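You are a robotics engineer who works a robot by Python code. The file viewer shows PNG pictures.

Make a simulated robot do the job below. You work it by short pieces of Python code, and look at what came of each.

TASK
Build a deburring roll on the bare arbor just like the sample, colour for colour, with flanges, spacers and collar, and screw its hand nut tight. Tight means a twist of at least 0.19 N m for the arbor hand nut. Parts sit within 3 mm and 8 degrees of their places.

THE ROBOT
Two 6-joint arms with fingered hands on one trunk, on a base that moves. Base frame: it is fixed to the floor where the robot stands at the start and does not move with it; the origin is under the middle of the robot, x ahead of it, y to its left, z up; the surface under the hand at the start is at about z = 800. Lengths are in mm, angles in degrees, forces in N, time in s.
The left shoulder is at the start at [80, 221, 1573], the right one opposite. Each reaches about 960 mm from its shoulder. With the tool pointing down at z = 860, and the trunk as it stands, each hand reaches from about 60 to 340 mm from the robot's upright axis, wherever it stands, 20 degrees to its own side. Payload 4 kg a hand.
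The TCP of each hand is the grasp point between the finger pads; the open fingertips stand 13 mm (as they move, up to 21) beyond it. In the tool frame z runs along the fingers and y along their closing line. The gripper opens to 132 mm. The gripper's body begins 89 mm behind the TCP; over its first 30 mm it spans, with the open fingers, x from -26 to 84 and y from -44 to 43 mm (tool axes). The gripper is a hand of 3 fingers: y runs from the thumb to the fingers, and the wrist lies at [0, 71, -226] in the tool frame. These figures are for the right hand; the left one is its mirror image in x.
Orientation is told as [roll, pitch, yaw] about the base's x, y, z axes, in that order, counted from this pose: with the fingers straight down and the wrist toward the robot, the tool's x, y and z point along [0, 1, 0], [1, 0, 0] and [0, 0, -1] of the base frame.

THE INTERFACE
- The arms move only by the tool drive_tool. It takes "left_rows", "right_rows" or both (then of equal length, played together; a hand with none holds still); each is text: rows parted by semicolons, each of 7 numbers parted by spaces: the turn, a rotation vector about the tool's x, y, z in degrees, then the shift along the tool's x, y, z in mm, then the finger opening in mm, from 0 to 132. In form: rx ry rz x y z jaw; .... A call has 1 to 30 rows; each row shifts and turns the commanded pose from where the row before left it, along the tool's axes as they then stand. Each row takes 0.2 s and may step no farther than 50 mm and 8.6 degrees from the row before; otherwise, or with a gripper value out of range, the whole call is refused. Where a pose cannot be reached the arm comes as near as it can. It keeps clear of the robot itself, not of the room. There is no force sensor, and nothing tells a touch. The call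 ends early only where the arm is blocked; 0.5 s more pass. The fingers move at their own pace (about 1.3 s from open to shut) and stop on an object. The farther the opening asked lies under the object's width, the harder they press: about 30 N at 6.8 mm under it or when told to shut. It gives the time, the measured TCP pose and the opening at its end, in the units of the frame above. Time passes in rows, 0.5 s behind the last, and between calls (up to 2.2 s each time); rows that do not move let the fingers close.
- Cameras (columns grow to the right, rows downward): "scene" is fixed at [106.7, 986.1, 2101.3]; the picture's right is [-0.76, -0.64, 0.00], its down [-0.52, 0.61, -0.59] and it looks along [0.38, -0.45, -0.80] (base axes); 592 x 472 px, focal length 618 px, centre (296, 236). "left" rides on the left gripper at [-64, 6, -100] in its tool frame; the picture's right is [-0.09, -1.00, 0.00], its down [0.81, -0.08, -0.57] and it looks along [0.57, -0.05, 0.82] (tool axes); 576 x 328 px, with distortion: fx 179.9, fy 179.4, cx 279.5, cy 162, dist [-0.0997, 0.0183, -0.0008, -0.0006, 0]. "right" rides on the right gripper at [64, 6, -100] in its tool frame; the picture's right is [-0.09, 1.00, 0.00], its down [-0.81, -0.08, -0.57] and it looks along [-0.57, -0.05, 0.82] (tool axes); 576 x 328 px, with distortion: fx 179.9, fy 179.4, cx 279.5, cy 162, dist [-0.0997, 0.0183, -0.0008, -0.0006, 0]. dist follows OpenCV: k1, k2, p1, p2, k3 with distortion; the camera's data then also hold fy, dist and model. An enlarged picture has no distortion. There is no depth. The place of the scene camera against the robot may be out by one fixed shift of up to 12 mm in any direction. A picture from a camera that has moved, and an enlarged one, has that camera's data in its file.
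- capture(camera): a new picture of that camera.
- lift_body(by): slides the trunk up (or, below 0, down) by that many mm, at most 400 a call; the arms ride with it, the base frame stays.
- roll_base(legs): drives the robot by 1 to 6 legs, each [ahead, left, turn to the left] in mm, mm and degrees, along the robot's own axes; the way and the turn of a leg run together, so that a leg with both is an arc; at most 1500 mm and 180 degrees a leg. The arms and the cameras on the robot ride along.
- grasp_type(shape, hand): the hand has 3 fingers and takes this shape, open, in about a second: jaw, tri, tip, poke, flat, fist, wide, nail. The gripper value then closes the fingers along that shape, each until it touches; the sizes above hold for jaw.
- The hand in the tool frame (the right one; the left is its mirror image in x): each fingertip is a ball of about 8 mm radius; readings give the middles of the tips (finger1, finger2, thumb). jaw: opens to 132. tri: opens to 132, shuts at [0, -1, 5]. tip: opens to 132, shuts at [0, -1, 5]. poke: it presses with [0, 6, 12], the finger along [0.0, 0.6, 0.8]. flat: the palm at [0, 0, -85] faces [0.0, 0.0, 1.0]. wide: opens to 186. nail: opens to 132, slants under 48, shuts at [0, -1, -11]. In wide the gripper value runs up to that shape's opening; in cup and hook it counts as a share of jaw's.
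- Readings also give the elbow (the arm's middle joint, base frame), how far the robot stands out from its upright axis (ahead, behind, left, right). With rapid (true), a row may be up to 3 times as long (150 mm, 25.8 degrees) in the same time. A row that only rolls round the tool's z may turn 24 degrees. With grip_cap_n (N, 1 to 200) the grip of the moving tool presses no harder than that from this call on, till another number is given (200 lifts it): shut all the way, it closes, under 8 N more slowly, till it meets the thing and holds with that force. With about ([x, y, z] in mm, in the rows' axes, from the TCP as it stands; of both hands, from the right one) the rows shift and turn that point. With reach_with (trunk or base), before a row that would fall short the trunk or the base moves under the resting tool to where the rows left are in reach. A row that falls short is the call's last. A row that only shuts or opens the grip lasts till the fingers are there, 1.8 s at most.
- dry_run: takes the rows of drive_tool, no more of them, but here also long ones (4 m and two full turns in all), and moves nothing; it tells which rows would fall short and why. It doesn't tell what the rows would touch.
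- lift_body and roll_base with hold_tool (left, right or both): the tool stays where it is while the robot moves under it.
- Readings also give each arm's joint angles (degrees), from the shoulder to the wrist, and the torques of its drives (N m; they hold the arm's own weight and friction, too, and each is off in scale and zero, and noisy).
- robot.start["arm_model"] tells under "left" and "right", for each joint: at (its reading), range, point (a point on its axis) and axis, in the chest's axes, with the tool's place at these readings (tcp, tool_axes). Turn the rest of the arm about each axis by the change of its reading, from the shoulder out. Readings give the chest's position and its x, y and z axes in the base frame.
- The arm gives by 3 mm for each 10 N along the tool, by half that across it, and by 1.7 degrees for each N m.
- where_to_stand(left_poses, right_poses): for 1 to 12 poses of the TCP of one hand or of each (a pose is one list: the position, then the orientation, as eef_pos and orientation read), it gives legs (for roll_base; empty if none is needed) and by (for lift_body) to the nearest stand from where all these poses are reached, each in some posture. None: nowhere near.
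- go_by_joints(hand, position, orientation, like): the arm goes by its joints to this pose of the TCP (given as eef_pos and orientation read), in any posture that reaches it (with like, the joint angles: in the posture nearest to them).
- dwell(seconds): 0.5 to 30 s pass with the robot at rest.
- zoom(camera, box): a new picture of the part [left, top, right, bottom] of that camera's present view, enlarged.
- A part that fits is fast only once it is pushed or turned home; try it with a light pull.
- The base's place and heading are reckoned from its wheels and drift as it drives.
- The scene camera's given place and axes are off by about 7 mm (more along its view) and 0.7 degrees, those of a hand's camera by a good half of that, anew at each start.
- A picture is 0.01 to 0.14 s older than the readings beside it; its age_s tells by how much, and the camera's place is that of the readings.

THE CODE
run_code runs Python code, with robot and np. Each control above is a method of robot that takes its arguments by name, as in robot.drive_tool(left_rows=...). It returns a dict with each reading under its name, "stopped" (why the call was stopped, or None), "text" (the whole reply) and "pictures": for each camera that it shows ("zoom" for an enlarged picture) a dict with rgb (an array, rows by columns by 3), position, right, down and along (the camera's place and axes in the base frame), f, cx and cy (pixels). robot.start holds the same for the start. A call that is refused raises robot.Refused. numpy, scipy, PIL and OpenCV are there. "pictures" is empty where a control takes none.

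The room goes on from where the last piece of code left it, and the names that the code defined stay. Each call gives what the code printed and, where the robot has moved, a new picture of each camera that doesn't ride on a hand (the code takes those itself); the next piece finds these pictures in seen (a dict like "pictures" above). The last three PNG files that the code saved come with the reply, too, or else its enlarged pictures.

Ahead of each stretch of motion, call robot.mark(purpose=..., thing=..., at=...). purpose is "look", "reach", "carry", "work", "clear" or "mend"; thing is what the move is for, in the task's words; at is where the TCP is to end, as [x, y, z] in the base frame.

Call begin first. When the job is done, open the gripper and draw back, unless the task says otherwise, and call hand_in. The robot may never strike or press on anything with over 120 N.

Request:
begin()

```text
The code runs in /workdir/runs/start0.
t: 0.0
left_eef_pos: [442.6, 594.7, 985.6]
left_orientation: [0.0, 0.0, -0.1]
left_gripper_width: 131.9
left_shape: jaw
left_fingertips: [[-12.3, 73.4, 5.1], [11.6, 73.5, 5.0], [-0.4, -74.7, 3.3]]
left_joint angles: [40.9, 31.8, 0.0, 54.3, -27.7, -115.5, -46.4]
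left_joint torques: [-0.23, 18.23, -0.92, 6.57, -0.41, -0.13, -0.05]
left_elbow: [253.4, 369.8, 1274.7]
right_eef_pos: [580.3, -6.9, 986.2]
right_orientation: [-0.1, 0.1, 0.0]
right_gripper_width: 131.7
right_shape: jaw
right_fingertips: [[12.4, 73.1, 5.1], [-12.2, 74.7, 5.9], [0.6, -75.2, 4.4]]
right_joint angles: [-20.5, 41.9, 0.0, 36.6, 14.5, -115.8, 22.4]
right_joint torques: [-0.59, 20.14, -0.88, 5.54, -0.09, -0.34, 0.18]
right_elbow: [342.1, -121.6, 1319.4]
trunk travel left (down, up): [-826.0, 14.0]
robot x, y, heading: [1.5, 0.7, -0.2]
stands out: [715.0, 290.0, 651.0, 310.0]
chest position: [5.4, 2.2, 1573.9]
chest axes: [[1.0, 0.0, -0.0031], [0.0, 1.0, -0.0016], [0.0031, 0.0016, 1.0]]
at 0 s; pictures: scene
```

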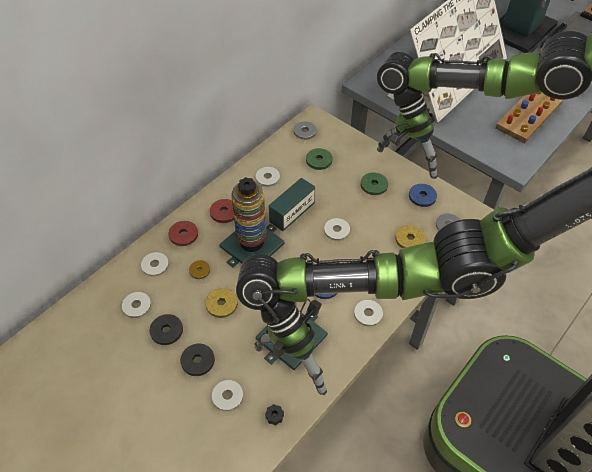

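```python
from PIL import Image
import json
print(robot.start.keys())
print(robot.start['arm_model'])
def save(p,name,scale=1):
    im=Image.fromarray(np.asarray(p['rgb']).astype(np.uint8))
    if scale!=1: im=im.resize((int(im.width*scale),int(im.height*scale)),Image.LANCZOS)
    im.save(name)
def info(p): return {k:(v if k!='rgb' else np.asarray(v).shape) for k,v in p.items()}
r=robot.capture(camera='left'); L0=r['pictures']['left']; print(info(L0)); save(L0,'l.png',2)
r=robot.capture(camera='right'); R0=r['pictures']['right']; print(info(R0)); save(R0,'r.png',2)
r=robot.zoom(camera='scene',box=[200,165,300,275]); Z=r['pictures']['zoom']; print(info(Z)); save(Z,'z.png')
print(info(robot.start['pictures']['scene']))
```

```text
dict_keys(['stopped', 'text', 't', 'left_eef_pos', 'left_orientation', 'left_gripper_width', 'left_shape', 'left_fingertips', 'left_joint angles', 'left_joint torques', 'left_elbow', 'right_eef_pos', 'right_orientation', 'right_gripper_width', 'right_shape', 'right_fingertips', 'right_joint angles', 'right_joint torques', 'right_elbow', 'trunk travel left (down, up)', 'robot x, y, heading', 'stands out', 'chest position', 'chest axes', 'pictures', 'arm_model'])
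{'left': {'at': [40.86, 31.83, 0.0, 54.3, -27.75, -115.52, -46.39], 'range': [[-107.0, 107.0], [-66.0, 124.0], [0.0, 0.0], [2.0, 147.0], [-164.0, 164.0], [-115.0, 115.0], [-172.0, 172.0]], 'point': [[74.9, 218.1, 104.3], [75.2, 218.3, 0.7], [120.4, 257.3, -94.7], [250.1, 369.3, -297.1], [330.8, 439.1, -342.0], [506.4, 590.9, -356.9], [461.7, 591.1, -410.8]], 'axis': [[-0.0031, -0.0016, 1.0], [0.6542, -0.7563, 0.0008], [0.0, 0.0, 0.0], [0.6542, -0.7563, 0.0008], [-0.7548, -0.6528, 0.0642], [0.5567, -0.6892, -0.4639], [0.6384, -0.0025, 0.7697]], 'slides': [False, False, False, False, False, False, False], 'tcp': [437.0, 591.6, -582.9], 'tool_axes': [[0.001, 1.0, 0.0024], [1.0, -0.001, 0.0058], [0.0058, 0.0024, -1.0]]}, 'right': {'at': [-20.53, 41.89, 0.0, 36.59, 14.48, -115.8, 22.42], 'range': [[-107.0, 107.0], [-66.0, 124.0], [0.0, 0.0], [2.0, 147.0], [-164.0, 164.0], [-115.0, 115.0], [-172.0, 172.0]], 'point': [[74.9, -223.5, 103.6], [75.2, -223.4, 0.0], [145.8, -196.9, -83.5], [336.9, -125.3, -252.9], [430.4, -90.2, -311.6], [644.0, -10.2, -357.2], [599.2, -10.1, -411.1]], 'axis': [[0.0031, 0.0016, -1.0], [0.3506, -0.9365, -0.0004], [0.0, 0.0, 0.0], [0.3506, -0.9365, -0.0004], [0.9182, 0.3439, -0.1964], [0.2935, -0.9239, -0.2456], [-0.639, 0.0015, -0.7692]], 'slides': [False, False, False, False, False, False, False], 'tcp': [574.4, -9.8, -583.2], 'tool_axes': [[-0.0001, 1.0, 0.0021], [1.0, 0.0001, 0.0049], [0.0049, 0.0021, -1.0]]}}
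{'position': array([ 449. ,  530.5, 1085.3]), 'right': array([-9.958e-01, -9.160e-02,  7.000e-04]), 'down': array([-0.0745,  0.8149,  0.5748]), 'along': array([-0.0532,  0.5723, -0.8183]), 'f': 179.9, 'cx': 279.5, 'cy': 162.0, 'fy': 179.4, 'dist': array([-0.0997,  0.0183, -0.0008, -0.0006,  0.    ]), 'model': 'radial', 'age_s': 0.037, 'rgb': (328, 576, 3)}
{'position': array([ 587. ,   57.6, 1085. ]), 'right': array([ 0.9956, -0.0935, -0.0027]), 'down': array([-0.0749, -0.8128,  0.5777]), 'along': array([-0.0562, -0.575 , -0.8162]), 'f': 179.9, 'cx': 279.5, 'cy': 162.0, 'fy': 179.4, 'dist': array([-0.0997,  0.0183, -0.0008, -0.0006,  0.    ]), 'model': 'radial', 'age_s': 0.033, 'rgb': (328, 576, 3)}
{'position': array([ 106.7,  986.1, 2101.3]), 'right': array([-0.7644, -0.6447,  0.    ]), 'down': array([-0.5184,  0.6147, -0.5944]), 'along': array([ 0.3832, -0.4544, -0.8041]), 'f': 2650.4, 'cx': 493.4, 'cy': 304.7, 'age_s': 0.03, 'rgb': (472, 592, 3)}
{'position': array([ 106.7,  986.1, 2101.3]), 'right': array([-0.7644, -0.6447,  0.    ]), 'down': array([-0.5184,  0.6147, -0.5944]), 'along': array([ 0.3832, -0.4544, -0.8041]), 'f': 617.7, 'cx': 296.0, 'cy': 236.0, 'age_s': 0.03, 'rgb': (472, 592, 3)}
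at 0 s; pictures: l.png, r.png, z.png
```

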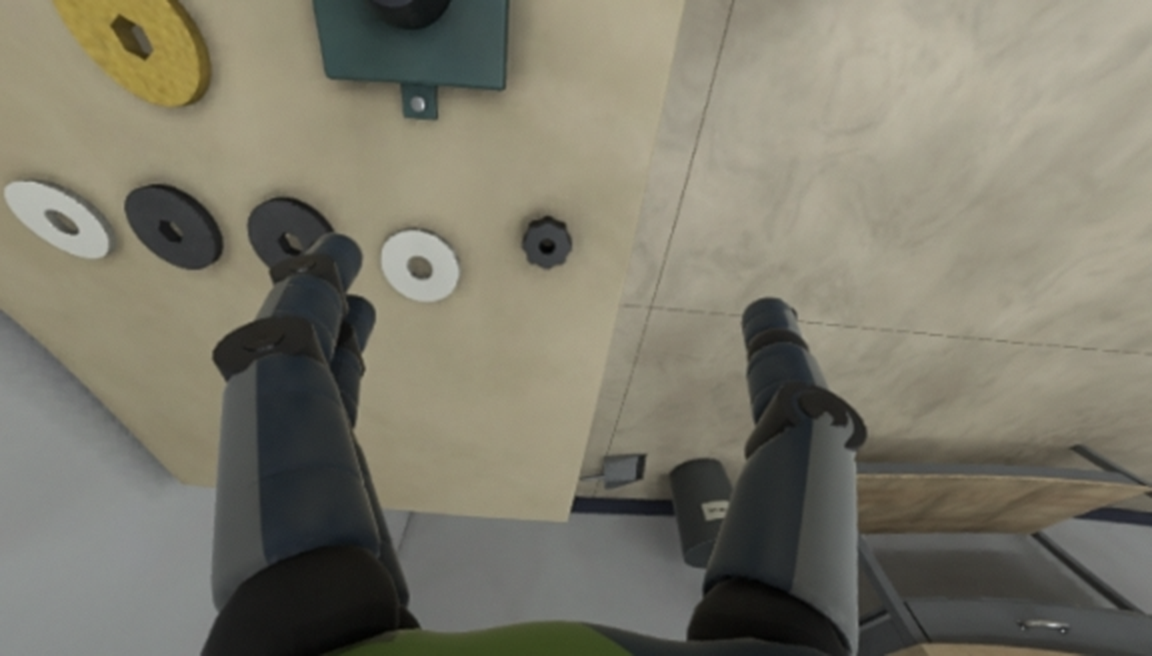

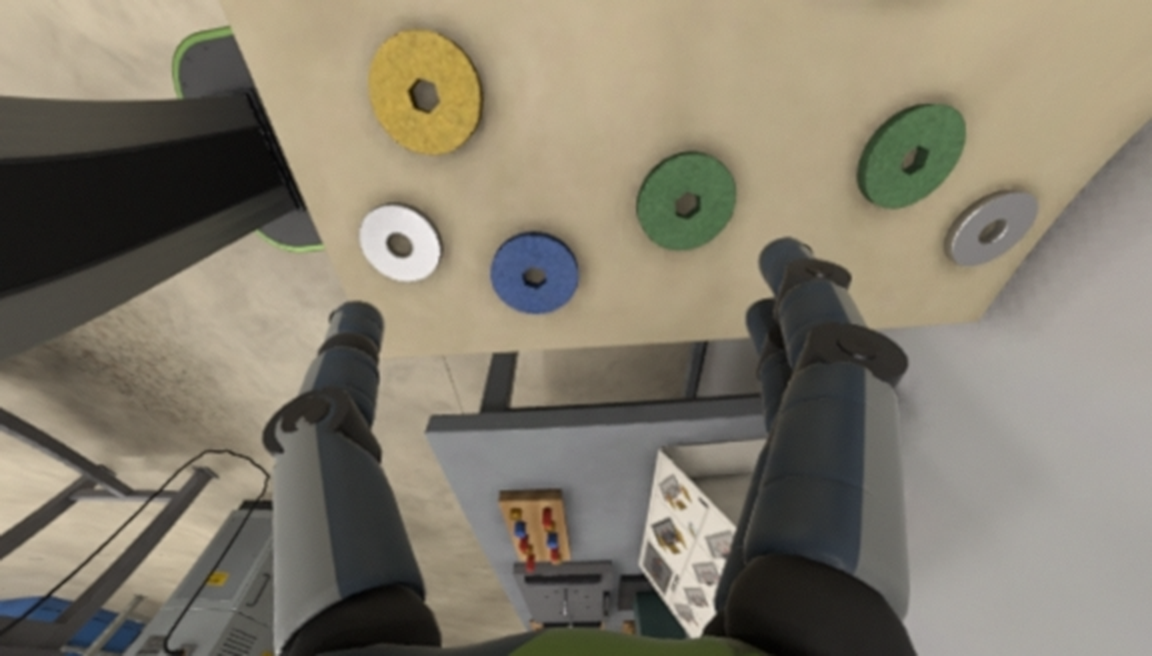

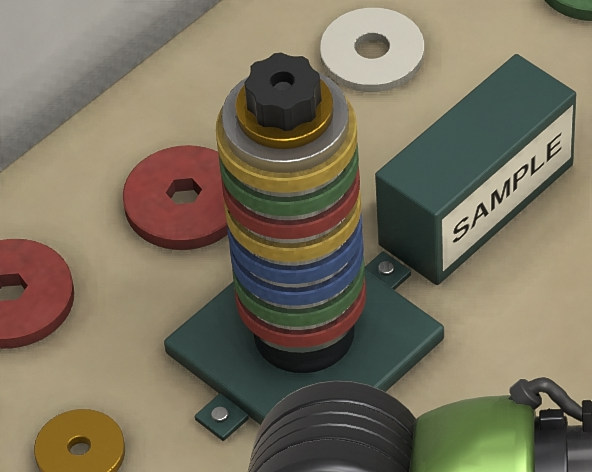

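```python
def zoom(cam,box,name=None,scale=1):
    p=robot.zoom(camera=cam,box=box)['pictures']['zoom']
    if name: save(p,name,scale)
    return p
Zs1=zoom('scene',[220,170,280,218],'z1.png',2)
Zs2=zoom('scene',[220,208,280,256],'z2.png',2)
Za=zoom('scene',[240,290,360,386],'z3.png',2)
print(info(Zs1))
```

```text
{'position': array([ 106.7,  986.1, 2101.3]), 'right': array([-0.7644, -0.6447,  0.    ]), 'down': array([-0.5184,  0.6147, -0.5944]), 'along': array([ 0.3832, -0.4544, -0.8041]), 'f': 6073.9, 'cx': 748.3, 'cy': 649.0, 'age_s': 0.03, 'rgb': (472, 592, 3)}
at 0 s; pictures: z1.png, z2.png, z3.png
```

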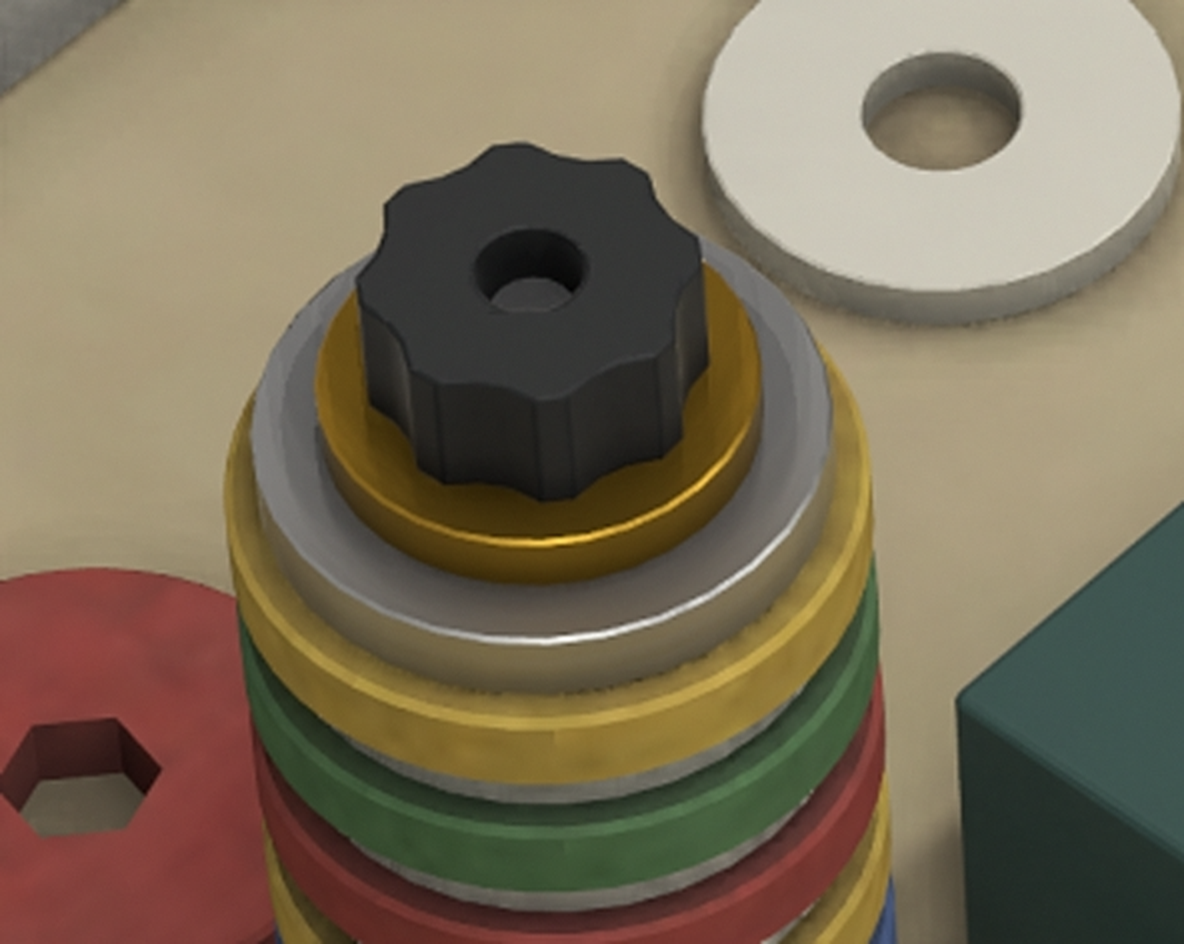

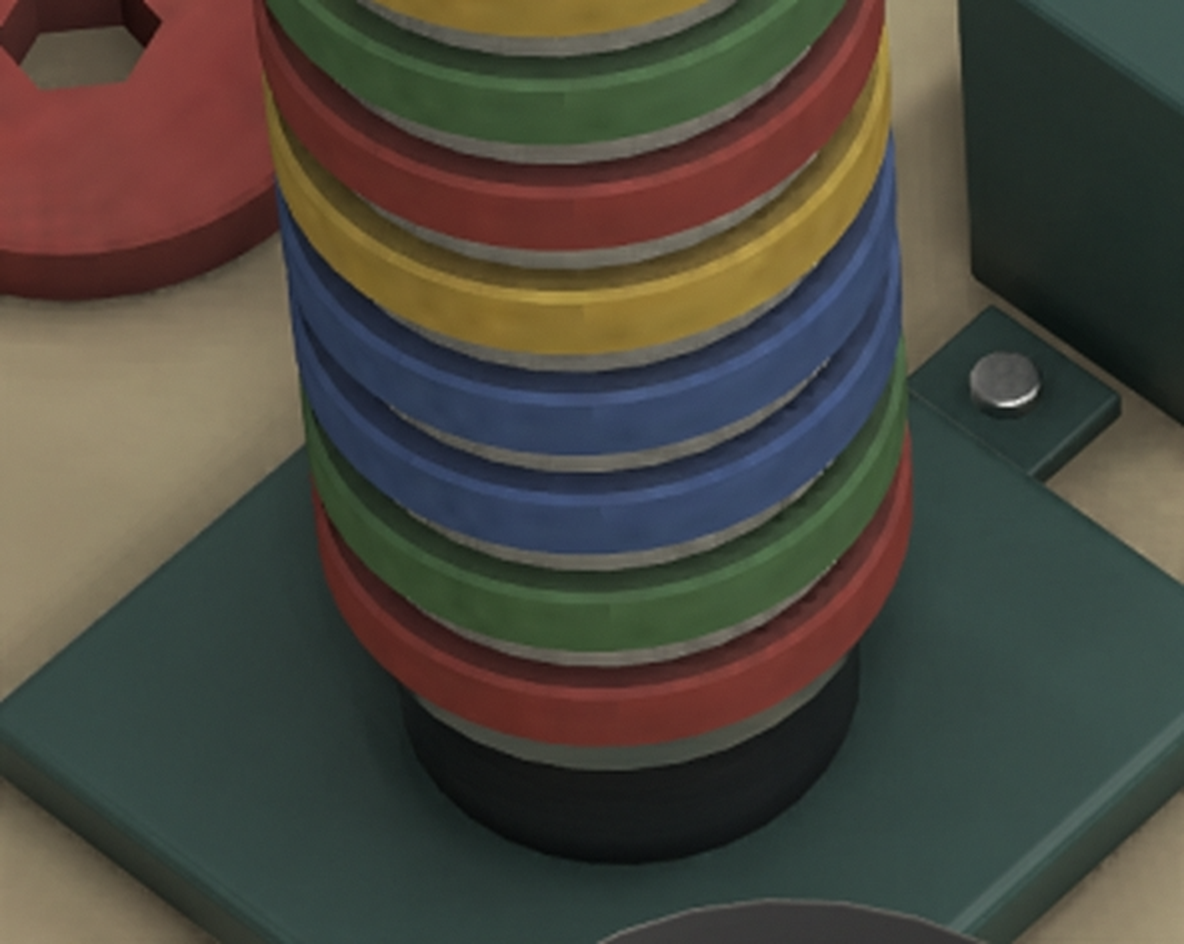

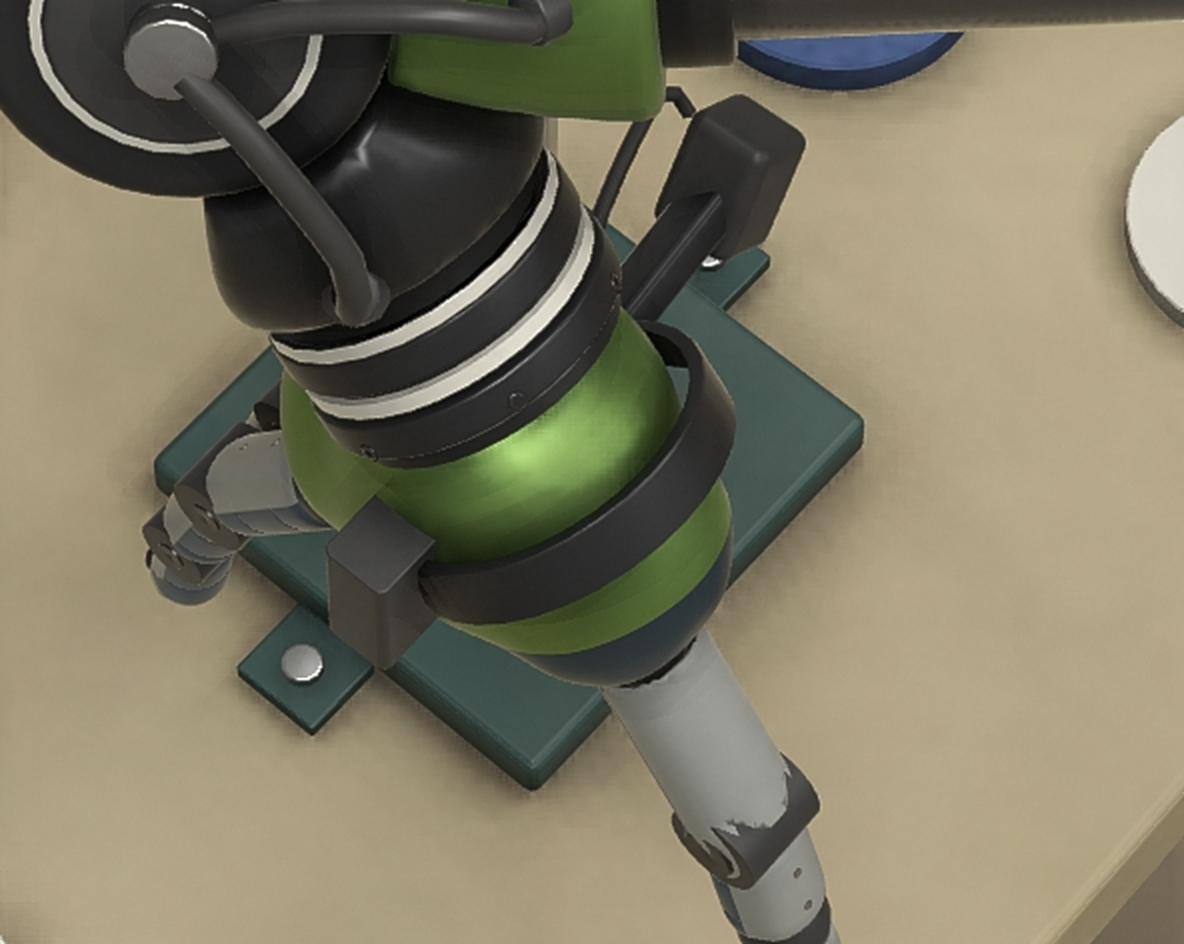

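```python
Z1=zoom('scene',[100,200,260,328],'z1.png',2)
Z2=zoom('scene',[140,305,300,433],'z2.png',2)
Z3=zoom('scene',[250,105,470,280],'z3.png',2)
```

```text
at 0 s; pictures: z1.png, z2.png, z3.png
```

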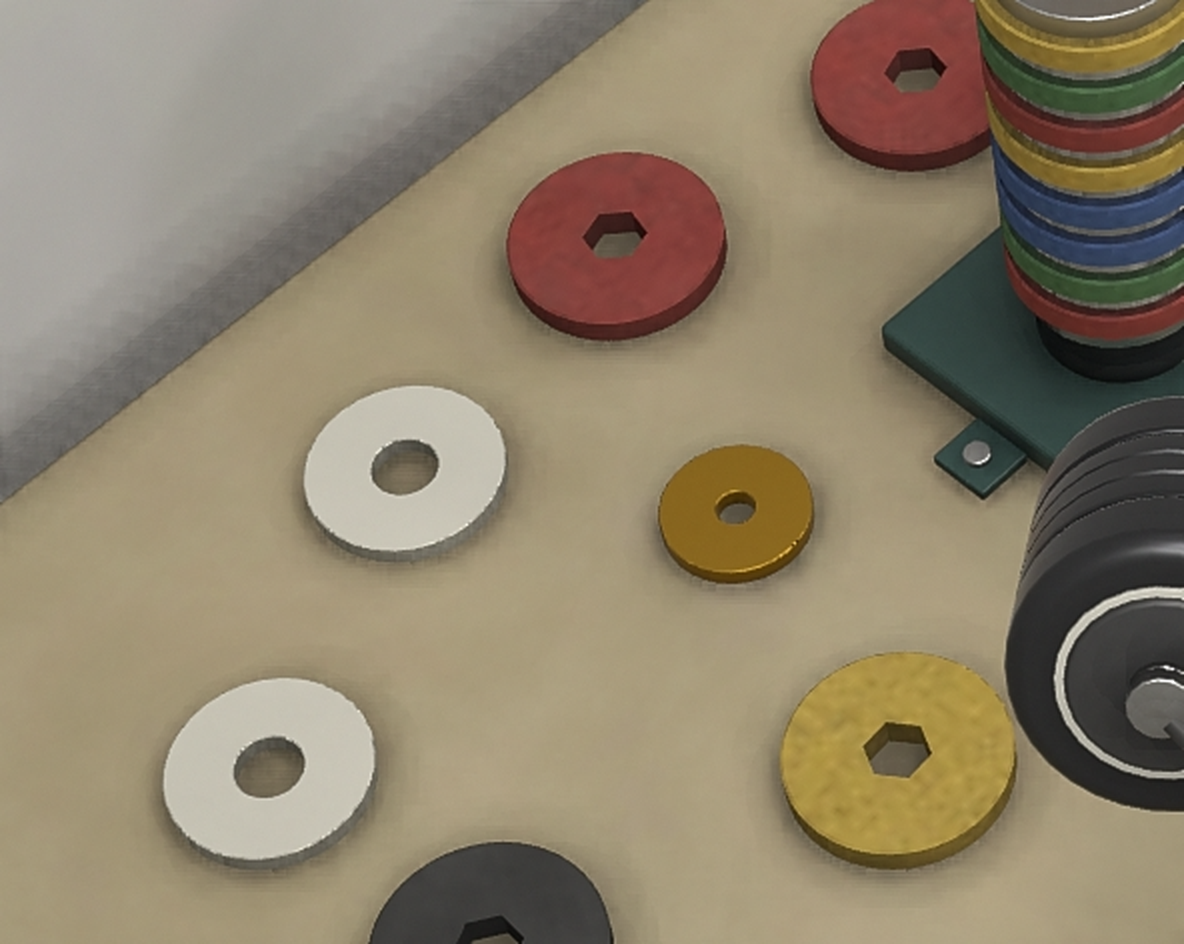

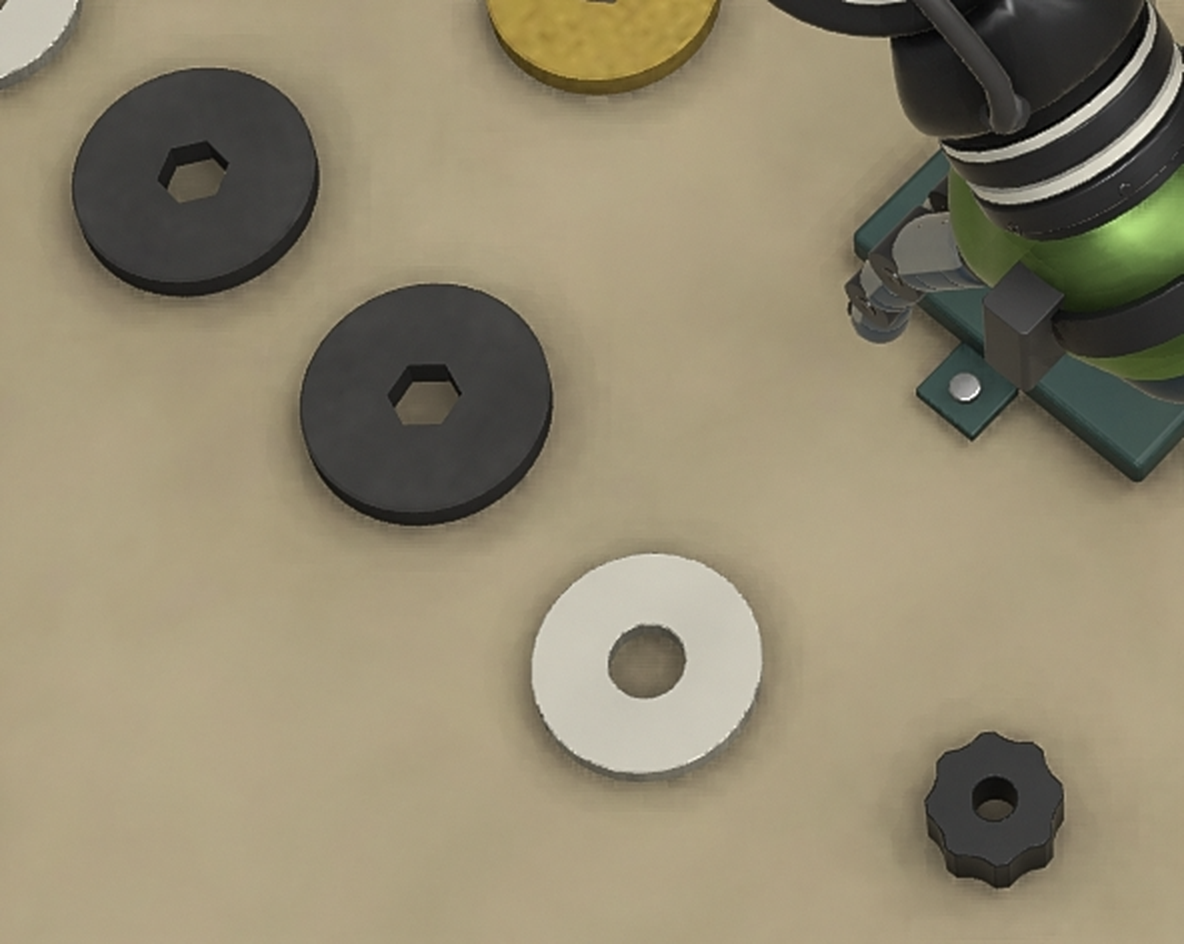

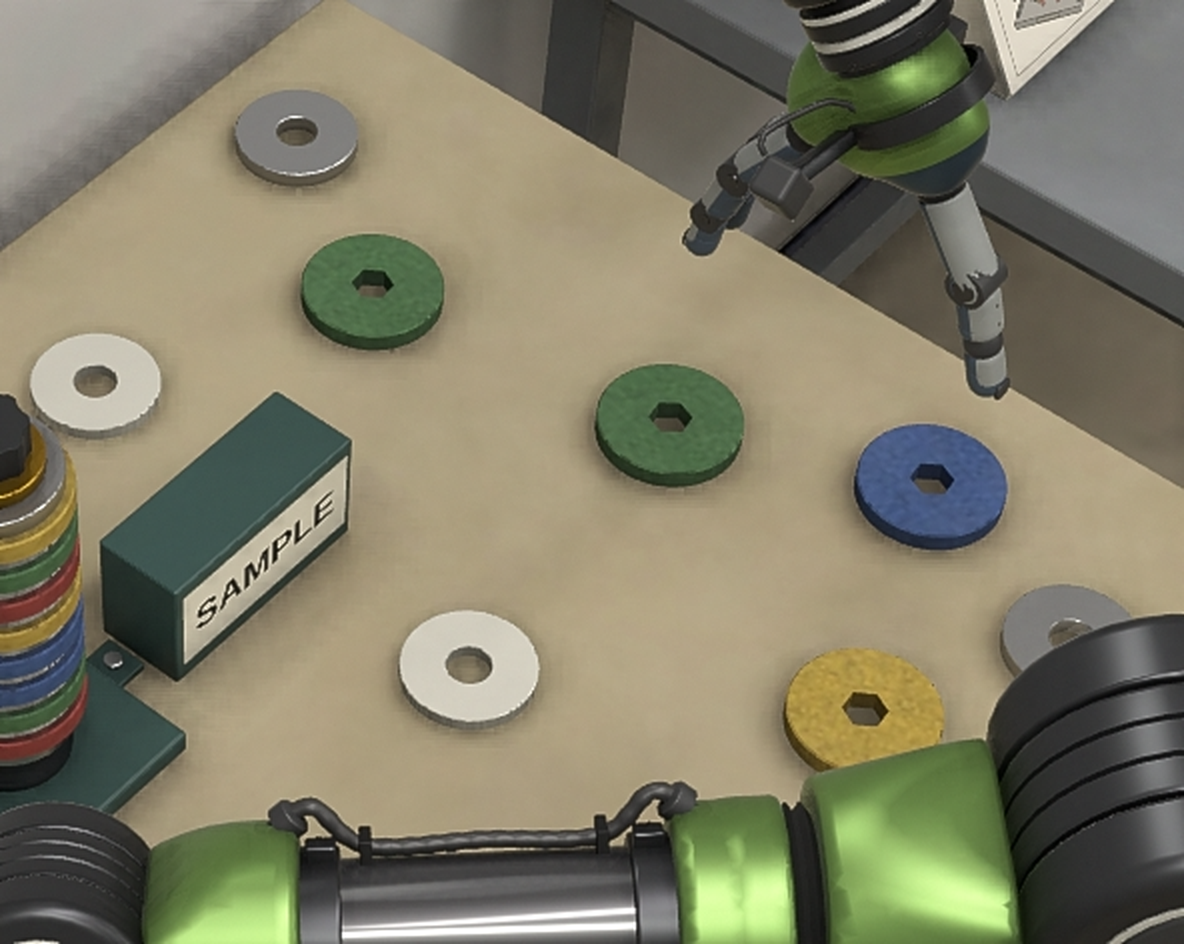

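```python
import cv2
from scipy.spatial.transform import Rotation as Rot
from scipy.optimize import least_squares
np.set_printoptions(precision=2,suppress=True,linewidth=160)
def camR(p):
    R=np.array([p['right'],p['down'],p['along']],float).T
    u,s,vt=np.linalg.svd(R); return u@vt
def camK(p): return np.array([[p['f'],0,p['cx']],[0,p.get('fy',p['f']),p['cy']],[0,0,1.]])
def rays(p,uv):
    uv=np.asarray(uv,float).reshape(-1,2)
    if 'dist' in p and p['dist'] is not None:
        n=cv2.undistortPointsIter(uv.reshape(-1,1,2),camK(p),np.array(p['dist'],float),None,None,(3,100,1e-9)).reshape(-1,2)
    else:
        n=(uv-[p['cx'],p['cy']])/[p['f'],p.get('fy',p['f'])]
    d=np.c_[n,np.ones(len(n))]@camR(p).T
    return d/np.linalg.norm(d,axis=1)[:,None]
def onz(p,uv,z):
    d=rays(p,uv); o=np.array(p['position'],float)
    r=o+d*((z-o[2])/d[:,2])[:,None]
    return r if np.ndim(uv)>1 else r[0]
def proj(p,X):
    X=np.asarray(X,float); one=X.ndim==1; X=X.reshape(-1,3)
    c=(X-np.array(p['position']))@camR(p); x=c[:,0]/c[:,2]; y=c[:,1]/c[:,2]
    if 'dist' in p and p['dist'] is not None:
        k1,k2,p1,p2,k3=p['dist']; r2=x*x+y*y; f=1+k1*r2+k2*r2**2+k3*r2**3
        x,y=x*f+2*p1*x*y+p2*(r2+2*x*x), y*f+p1*(r2+2*y*y)+2*p2*x*y
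    r=np.c_[x*p['f']+p['cx'],y*p.get('fy',p['f'])+p['cy']]
    return r[0] if one else r
S0=robot.start['pictures']['scene']
pts={'red1':(Z1,615,235),'red2':(Z1,915,69),'w1':(Z1,405,467),'w2':(Z1,269,767),'collar':(Z1,735,506),'yel1':(Z1,897,749),
'blk1':(Z2,194,172),'blk2':(Z2,425,394),'w3':(Z2,647,661),'nut':(Z2,995,798),
'fl1':(Z3,296,130),'gr1':(Z3,373,283),'gr2':(Z3,670,416),'bl1':(Z3,932,478),'w4':(Z3,95,380),'w5':(Z3,469,664),'yel2':(Z3,864,708),'fl2':(Z3,1068,633)}
for k,(p,u,v) in pts.items(): print(k,onz(p,(u/2,v/2),808))
print('w6',onz(S0,(368.5,312),808),'bl2',onz(S0,(326,286),808))
print('arbor plate',[onz(Za,(u/2,v/2),812) for u,v in [(155,462),(535,770),(863,422)]])
print('bolt',onz(Za,(302/2,663/2),808))
print('sample',[onz(Z,uv,812) for uv in [(165,343),(444,328)]], onz(Z,(219,413),808),onz(Z,(386,267),808))
print('table',onz(S0,[(311,104),(0,345),(273,471),(490,207)],800))
# triangulate
def tri(obs):
    A=np.zeros((3,3));b=np.zeros(3)
    for p,uv in obs:
        d=rays(p,uv)[0];M=np.eye(3)-np.outer(d,d);A+=M;b+=M@np.array(p['position'])
    X=np.linalg.solve(A,b)
    return X,[np.linalg.norm(np.cross(X-p['position'],rays(p,uv)[0])) for p,uv in obs]
for k,pp,uv in [('w3',L0,(420,267)),('nut',L0,(547,246)),('blk1',L0,(170,231)),('w2',L0,(61,222)),('yel1',L0,(131,37)),('yel2',R0,(424,95)),('bl1',R0,(535,277)),('gr2',R0,(688,205)),('gr1',R0,(914,160)),('fl1',R0,(993,232))]:
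    p,u,v=pts[k]; print(k,tri([(p,(u/2,v/2)),(pp,(uv[0]/2-.25,uv[1]/2-.25))]))
```

```text
red1 [957.58 435.41 808.  ]
red2 [929.   312.34 808.  ]
w1 [940.32 550.53 808.  ]
w2 [885.95 658.98 808.  ]
collar [842.65 489.04 808.  ]
yel1 [733.96 521.92 808.  ]
blk1 [782.44 657.48 808.  ]
blk2 [671.39 663.97 808.  ]
w3 [559.4  681.93 808.  ]
nut [452.92 646.69 808.  ]
fl1 [958.86 -65.99 808.  ]
gr1 [853.05  -2.76 808.  ]
gr2 [676.37 -28.24 808.  ]
bl1 [549.64 -80.17 808.  ]
w4 [920.32 144.84 808.  ]
w5 [656.91 165.97 808.  ]
yel2 [494.47  63.92 808.  ]
fl2 [443.47 -39.07 808.  ]
w6 [445.36 316.15 808.  ] bl2 [568.23 324.53 808.  ]
arbor plate [array([605.23, 540.22, 812.  ]), array([486.51, 541.97, 812.  ]), array([484.29, 424.49, 812.  ])]
bolt [546.02 555.05 808.  ]
sample [array([853.02, 406.05, 812.  ]), array([732.61, 289.99, 812.  ])] [795.45 420.12 808.  ] [791.93 275.76 808.  ]
table [[1020.44 -169.74  800.  ]
 [1048.72  933.14  800.  ]
 [ 377.57  737.86  800.  ]
 [ 387.47 -163.5   800.  ]]
w3 (array([560.94, 680.  , 799.01]), [np.float64(1.5153673096405988), np.float64(1.5153673096407094)])
nut (array([450.27, 646.69, 810.54]), [np.float64(2.0508896861786283), np.float64(2.0508896861787433)])
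blk1 (array([783.55, 657.04, 805.32]), [np.float64(0.33030854436931206), np.float64(0.3303085443692948)])
w2 (array([889.6 , 657.66, 801.34]), [np.float64(0.4527452278516326), np.float64(0.4527452278516137)])
yel1 (array([736.27, 519.95, 804.13]), [np.float64(0.6275523220544205), np.float64(0.627552322054152)])
yel2 (array([494.66,  60.77, 804.87]), [np.float64(1.129332918540976), np.float64(1.1293329185409964)])
bl1 (array([551.5 , -87.49, 801.13]), [np.float64(1.4791656010148693), np.float64(1.479165601014842)])
gr2 (array([681.41, -36.68, 797.22]), [np.float64(0.2694907679827156), np.float64(0.2694907679827617)])
gr1 (array([856.74,  -7.  , 804.81]), [np.float64(1.8835000474023655), np.float64(1.8835000474022316)])
fl1 (array([962.69, -71.39, 805.37]), [np.float64(2.6978102392358756), np.float64(2.697810239236)])
at 0 s; pictures: none, as the robot has not moved
```

```python
A=zoom('left',[170,100,310,170],'z1.png',2)
B=zoom('right',[160,5,310,170],'z2.png',2)
C=zoom('scene',[380,260,592,472],'z3.png',2)
print(info(A),info(B))
# sample heights : front rim points
def heightAt(p,uv,axis,r):
    # intersect ray with vertical cylinder (near side)
    d=rays(p,uv)[0];o=np.array(p['position']);oc=o[:2]-axis
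    a=d[:2]@d[:2];b=2*oc@d[:2];c=oc@oc-r*r
    t=(-b-np.sqrt(b*b-4*a*c))/(2*a);return (o+t*d)[2]
def tangent_dist(p,uv,axis):
    d=rays(p,uv)[0][:2];d/=np.linalg.norm(d);oc=axis-np.array(p['position'])[:2];return d[0]*oc[1]-d[1]*oc[0]
ax=np.array([793.7,347.9])
for nm,uv in [('yelL',(224,490)),('yelR',(873,490)),('flL',(251,425)),('flR',(832,415)),('colL',(316,390)),('colR',(762,385)),('nutL',(357,285)),('nutR',(704,270))]:
    print(nm,tangent_dist(Zs1,np.array(uv)/2,ax))
for nm,uv in [('redL',(317,520)),('redR',(913,500)),('shL',(404,700)),('shR',(860,680))]:
    print(nm,tangent_dist(Zs2,np.array(uv)/2,ax))
```

```text
{'position': array([ 449. ,  530.5, 1085.3]), 'right': array([-1.  , -0.09,  0.  ]), 'down': array([-0.07,  0.81,  0.57]), 'along': array([-0.05,  0.57, -0.82]), 'f': 710.8, 'cx': 453.6, 'cy': 275.4, 'age_s': 0.037, 'rgb': (326, 576, 3)} {'position': array([ 587. ,   57.6, 1085. ]), 'right': array([ 1.  , -0.09, -0.  ]), 'down': array([-0.07, -0.81,  0.58]), 'along': array([-0.06, -0.57, -0.82]), 'f': 318.6, 'cx': 376.9, 'cy': 311.3, 'age_s': 0.033, 'rgb': (326, 576, 3)}
yelL -36.29745520100835
yelR 39.85458121291441
flL -32.20861970031183
flR 35.60378036616095
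colL -24.211921580906278
colR 27.657321809327073
nutL -18.095168020286337
nutR 21.948276239627262
redL -37.314518944089855
redR 38.79684231361273
shL -29.147654715739804
shR 30.348160208233764
at 0 s; pictures: z1.png, z2.png, z3.png
```

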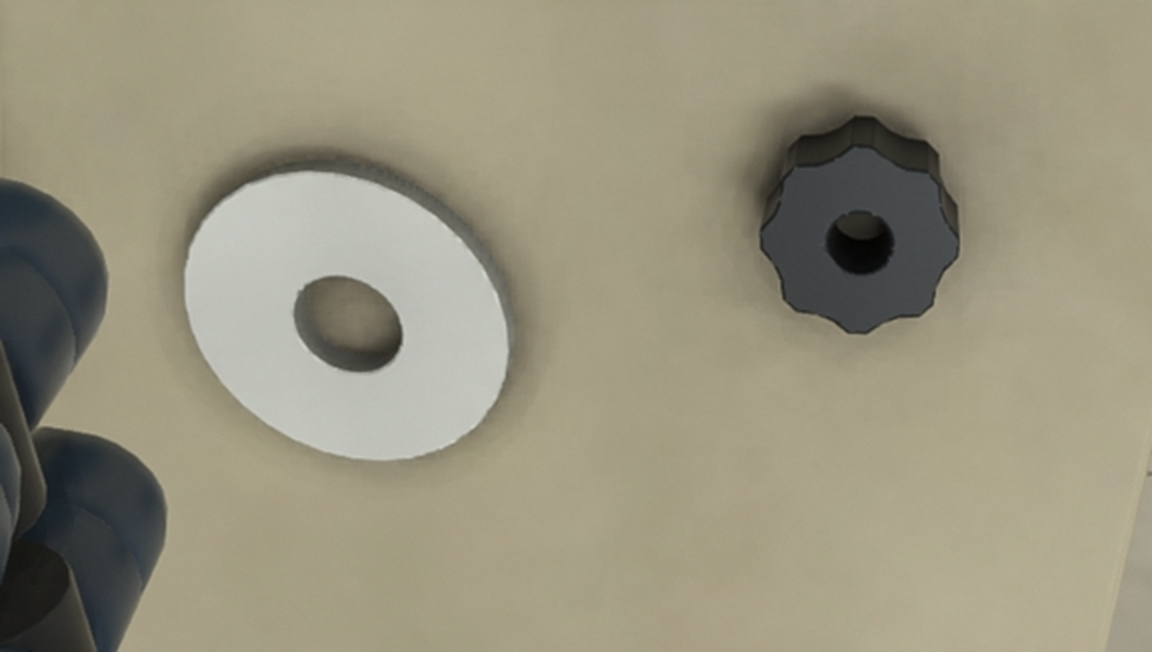

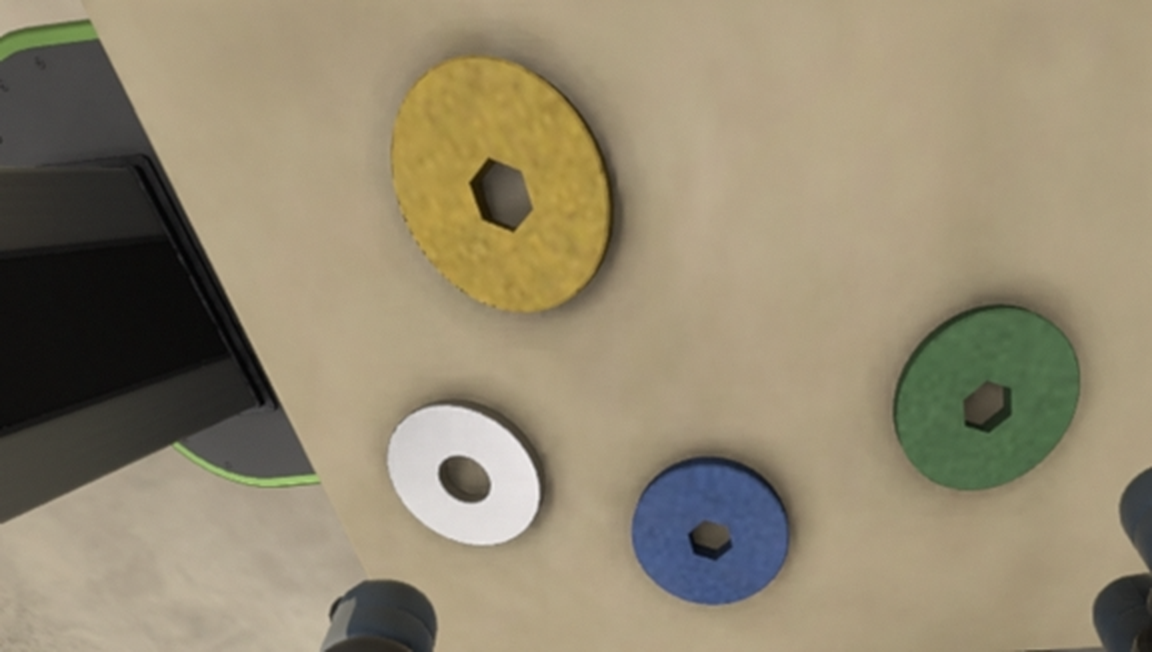

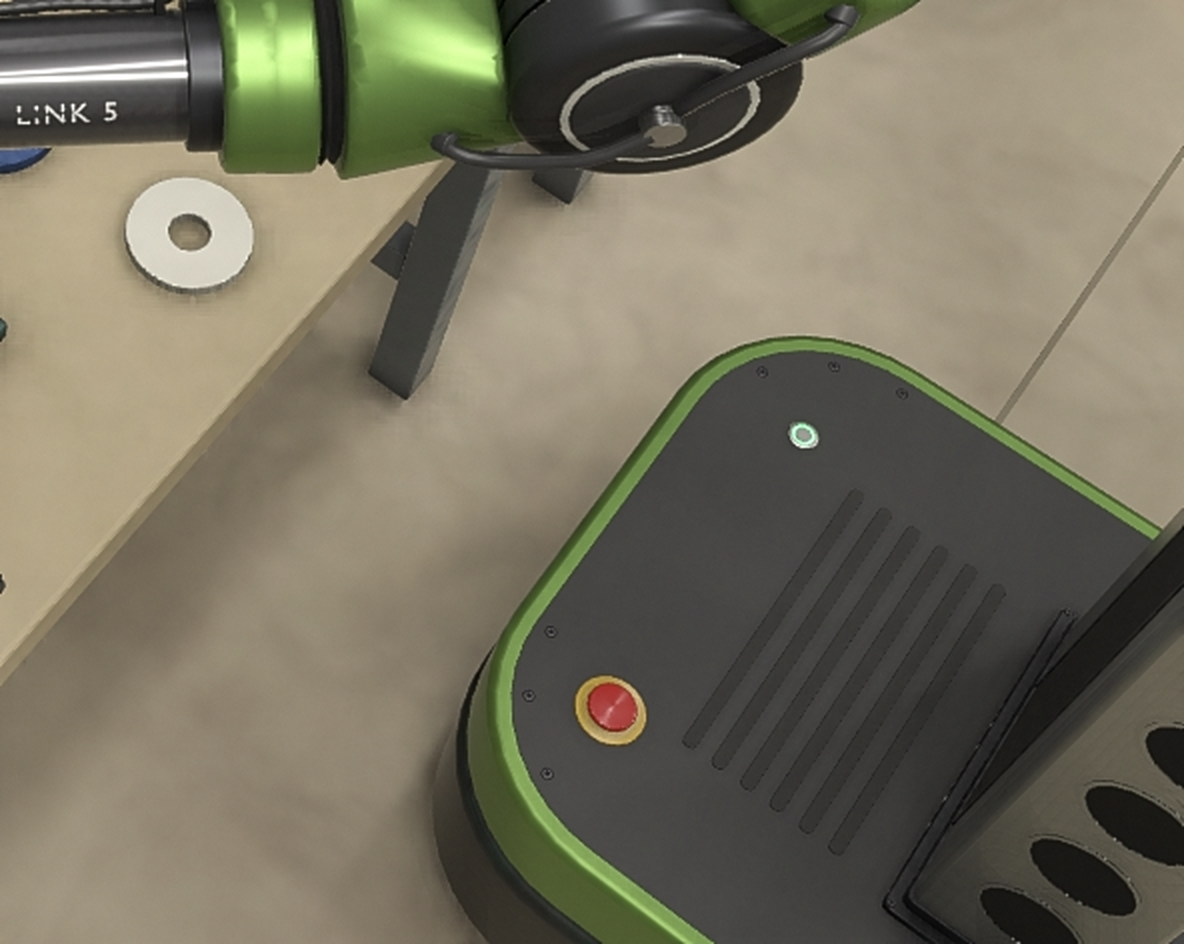

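```python
ax=np.array([793.7,347.9])
# refine axis lateral: choose along-view shift using nut top centre
for nm,uv,r in [('nut top',(553,398),20),('nut bot',(558,500),20),('col top',(548,543),26),('col bot',(550,583),26),('fl top',(550,642),34),('fl bot',(553,693),34),('yel top',(555,728),38),('yel bot',(558,786),38),('sp bot',(558,803),34),('gr top',(560,837),38),('gr bot',(562,892),38)]:
    print(nm,heightAt(Zs1,np.array(uv)/2,ax,r).round(1))
for nm,uv,r in [('gr top',(562,92),38),('gr bot',(565,146),38),('red top',(570,197),38),('red bot',(572,251),38),('yel top',(578,303),38),('yel bot',(580,355),38),('bl top',(585,405),38),('bl bot',(587,455),38),('bl top',(592,503),38),('bl bot',(594,553),38),('gr top',(600,602),38),('gr bot',(603,652),38),('red top',(607,698),38),('red bot',(610,746),38),('fl bot',(613,770),34),('sh bot',(630,862),30)]:
    print(nm,heightAt(Zs2,np.array(uv)/2,ax,r).round(1))
print('nut centre at z',[onz(Zs1,(531/2,268/2),z) for z in (1000,1010,1020)])
for z in (200,250,300):
    print(z,onz(C,np.array([(700,372),(510,630),(1160,535),(700,940),(890,905),(1068,610)])/2,z))
print('leg',onz(C,np.array([(370,372),(405,400)])/2,0))
print(onz(A,np.array([(184,280),(510,340),(293,310),(402,335)])/2,806))
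```

```text
nut top 1041.9
nut bot 1024.0
col top 1023.8
col bot 1016.6
fl top 1015.6
fl bot 1006.3
yel top 1004.8
yel bot 994.1
sp bot 986.0
gr top 984.6
gr bot 974.2
gr top 984.1
gr bot 973.9
red top 964.1
red bot 953.7
yel top 943.5
yel bot 933.2
bl top 923.2
bl bot 913.1
bl top 903.3
bl bot 893.0
gr top 882.7
gr bot 872.2
red top 862.3
red bot 852.0
fl bot 841.1
sh bot 815.0
nut centre at z [array([ 819.65,  320.88, 1000.  ]), array([ 813.17,  326.92, 1010.  ]), array([ 806.7 ,  332.96, 1020.  ])]
200 [[ 234.86 -151.15  200.  ]
 [ 235.68  116.38  200.  ]
 [ -89.7  -252.62  200.  ]
 [  22.03  218.59  200.  ]
 [ -64.5   115.59  200.  ]
 [ -63.72 -155.71  200.  ]]
250 [[ 231.49 -121.24  250.  ]
 [ 232.29  139.25  250.  ]
 [ -84.54 -220.05  250.  ]
 [  24.26  238.78  250.  ]
 [ -59.99  138.48  250.  ]
 [ -59.24 -125.68  250.  ]]
300 [[ 228.12  -91.33  300.  ]
 [ 228.9   162.12  300.  ]
 [ -79.37 -187.47  300.  ]
 [  26.48  258.96  300.  ]
 [ -55.49  161.37  300.  ]
 [ -54.75  -95.65  300.  ]]
leg [[460.68 -91.69   0.  ]
 [423.83 -89.03   0.  ]]
[[589.7  670.03 806.  ]
 [521.96 677.94 806.  ]
 [567.81 674.99 806.  ]
 [545.2  678.86 806.  ]]
at 0 s; pictures: none, as the robot has not moved
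```

```python
AM=robot.start['arm_model']
R0T=np.array([[0,1,0],[1,0,0],[0,0,-1.]]).T
def ori2R(o): return Rot.from_euler('xyz',o,degrees=True).as_matrix()@R0T
def R2ori(R): return Rot.from_matrix(R@R0T.T).as_euler('xyz',degrees=True)
def yawR(y): return ori2R([0,0,y])
CH0=np.array(robot.start['chest axes']).T
def orth(R):
    u,s,vt=np.linalg.svd(R); return u@vt
CH0=orth(CH0)
def rv(a,t):
    K=np.array([[0,-a[2],a[1]],[a[2],0,-a[0]],[-a[1],a[0],0]]); return np.eye(3)+np.sin(t)*K+(1-np.cos(t))*K@K
MOD={}
for h in ('left','right'):
    m=AM[h]; ax_=np.array(m['axis'],float); n=np.linalg.norm(ax_,axis=1); n[n==0]=1
    MOD[h]=dict(at=np.array(m['at']),rng=np.array(m['range']),pt=np.array(m['point'])@CH0.T,ax=(ax_/n[:,None])@CH0.T,tcp=CH0@np.array(m['tcp']),R=CH0@orth(np.array(m['tool_axes']).T))
def fk(h,q,chest):
    m=MOD[h];R=np.eye(3);t=np.zeros(3);P=[];Ax=[]
    for i in range(7):
        P.append(R@m['pt'][i]+t+chest);Ax.append(R@m['ax'][i])
        if i==2: continue
        Ri=rv(m['ax'][i],np.radians(q[i]-m['at'][i]));ti=m['pt'][i]-Ri@m['pt'][i]
        t=R@ti+t;R=R@Ri
    return R@m['tcp']+t+chest,R@m['R'],np.array(P),np.array(Ax)
def signed(a,b,n):
    a=a-n*(a@n);b=b-n*(b@n);return np.degrees(np.arctan2(np.cross(a,b)@n,a@b))
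def wrap(a): return (np.asarray(a)+180)%360-180
def ik(h,p,R,chest):
    """analytic; returns both wrist branches"""
    m=MOD[h];wl=m['R'].T@(m['pt'][5]-m['tcp']);W=p+R@wl-chest
    S=m['pt'][1];E=m['pt'][3];W0=m['pt'][5];l1=np.linalg.norm(E-S);l2=np.linalg.norm(W0-E);d=np.linalg.norm(W-S)
    if d>l1+l2: return []
    q=m['at'].copy()
    q[0]+=signed(W0-S,W-S,m['ax'][0])
    bend=lambda d:180-np.degrees(np.arccos(np.clip((l1*l1+l2*l2-d*d)/(2*l1*l2),-1,1)))
    q[3]+=bend(d)-bend(np.linalg.norm(W0-S))
    _,_,P,Ax=fk(h,q,np.zeros(3)); q[1]+=signed(P[5]-S,W-S,Ax[1])
    out=[]
    a7=R@(m['R'].T@m['ax'][6])
    _,_,P,Ax=fk(h,q,np.zeros(3))
    for s in (1,-1):
        qq=q.copy();n=np.cross(Ax[4],a7);n=s*n/np.linalg.norm(n)
        qq[4]=wrap(qq[4]+signed(Ax[5],n,Ax[4]))
        _,_,P2,Ax2=fk(h,qq,np.zeros(3));qq[5]=wrap(qq[5]+signed(Ax2[6],a7,Ax2[5]))
        _,R2,P2,Ax2=fk(h,qq,np.zeros(3));qq[6]=wrap(qq[6]+signed(R2[:,0],R[:,0],Ax2[6]))
        out.append(qq)
    return out
def margin(h,q):
    r=MOD[h]['rng'];i=[0,1,3,4,5,6];return np.min(np.minimum(q[i]-r[i,0],r[i,1]-q[i]))
ch=np.array(robot.start['chest position'])
for h in ('left','right'):
    s=ik(h,np.array(robot.start[h+'_eef_pos']),ori2R(robot.start[h+'_orientation']),ch);print(s,robot.start[h+'_joint angles'])
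PARTS={k:onz(p,(u/2,v/2),808)[:2] for k,(p,u,v) in pts.items()}
PARTS['w6']=np.array([445,316.]);PARTS['bl2']=np.array([568,310.])
ARB=np.array([545,482.])
def table(h,xy,z,chest):
    s=''
    for y in range(-180,180,15):
        sol=ik(h,np.r_[xy,z],yawR(y),chest);sol=[q for q in sol if q[5]<0]
        mg=margin(h,sol[0]) if sol else -99
        s+='%4d'%mg if mg>0 else '   .'
    return s
chest=np.array([205,290,1330.])
print(' '*12+''.join('%4d'%y for y in range(-180,180,15)))
for h in ('left','right'):
    for z in (950,1060): print('%-6s%6d'%('arb'+h[0],z)+table(h,ARB,z,chest))
    for k,xy in PARTS.items():
        if (xy[1]>300)==(h=='left') and k[:3]!='blk': print('%-12s'%k+table(h,xy,813,chest))
```

```text
[array([ 40.84,  32.71,   0.  ,  52.25, 152.4 , 114.61, 134.12]), array([  40.84,   32.71,    0.  ,   52.25,  -27.6 , -114.61,  -45.88])] [40.9, 31.8, 0.0, 54.3, -27.7, -115.5, -46.4]
[array([ -20.62,   43.64,    0.  ,   32.79, -165.71,  114.01, -157.97]), array([ -20.62,   43.64,    0.  ,   32.79,   14.29, -114.02,   22.03])] [-20.5, 41.9, 0.0, 36.6, 14.5, -115.8, 22.4]
            -180-165-150-135-120-105 -90 -75 -60 -45 -30 -15   0  15  30  45  60  75  90 105 120 135 150 165
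arbl     950   .   .   .   .   .   .   .   .   .   .   .   .   .   .   .   .   .   .   .   .   0   .   .   .
arbl    1060   .   .   .   .   .   .   .   .   .   .   .   .   .   .   .   .   .   .   .   .   .   .   .   .
red1           0  21  40  36  21   .   .   .   .   .   .   .   .   .   .   .   .   .   .  12  34  42  24   4
red2          15  34  40  30   .   .   .   .   .   .   .   .   .   .   .   .   .   .   .  33  42  30  10   .
w1             .   7  26  44  43  34   .   .   .   .   .   .   .   .   .   .   .   .   .  26  39  46  35  16
w2             9   .  12  30  42  35  28  21  16   .   .   .   .   .   .   .   .   .  17  22  29  36  43  27
collar         .  12  29  36  29  20  12   5   .   .   .   .   .   .   .   .   0   7  15  23  31  38  24   7
yel1           .   7  24  32  24  15   7   .   .   .   .   .   .   .   .   .   .   .   5  13  22  30  27  11
w3            21  13   .   8  21  23  21  12   2   .   .   .   .   .   .   .   .   .   .   .   0   9  19  23
nut           10   9   6   2   9  10  11  13   5   .   .   .   .   .   .   .   .   .   .   .   .   3  14  12
w6            14  16   7   .   .   .   .   .   .   .   .   .   .   .   .   3  12  15  13  12   7   .  12  13
bl2           24  26  17   8   .   .   .   .   .   .   .   .   .   .   .   .   4  14  23  25  22   4   .  15
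arbr     950   9  15  15   2   .   7  18  13   7   0   .   .   .   .   .   .   .   .   .   .   .   .   .   2
arbr    1060   .   1   4   0   .   3   3   0   .   .   .   .   .   .   .   .   .   .   .   .   .   .   .   .
fl1            7  28  35  22   .   .   .   .   .   .   .   .   .   .   .   .   .   .   .   .  30  38  18   .
gr1            0  18  34  35  27  19  12   5   .   .   .   .   .   .   .   .   4  11  19  26  34  35  19   1
gr2            7  24  31  22  13   4   .   .   .   .   .   .   .   .   .   .   .   3  12  21  29  27  11   .
bl1           18  20  21  11   1   .   .   .   .   .   .   .   .   .   .   .   0   9  19  20  18  13   .   9
w4             1   2  21  39  42  35  29  15   .   .   .   .   .   .   .   .   .   .  19  29  35  42  37  20
w5             9   .  10  26  29  21  12   3   .   .   .   .   .   .   .   .   .   .   .   3  12  21  30  26
yel2           .   8   9  10  12   9   .   .   .   .   .   .   .   .   .   .   .   .   0  10  12  10   9   8
fl2            7   9  10   7   .   .   .   .   .   .   .   .   .   .   .   .   1  11  10   8   7   6   .   7
at 0 s; pictures: none, as the robot has not moved
```

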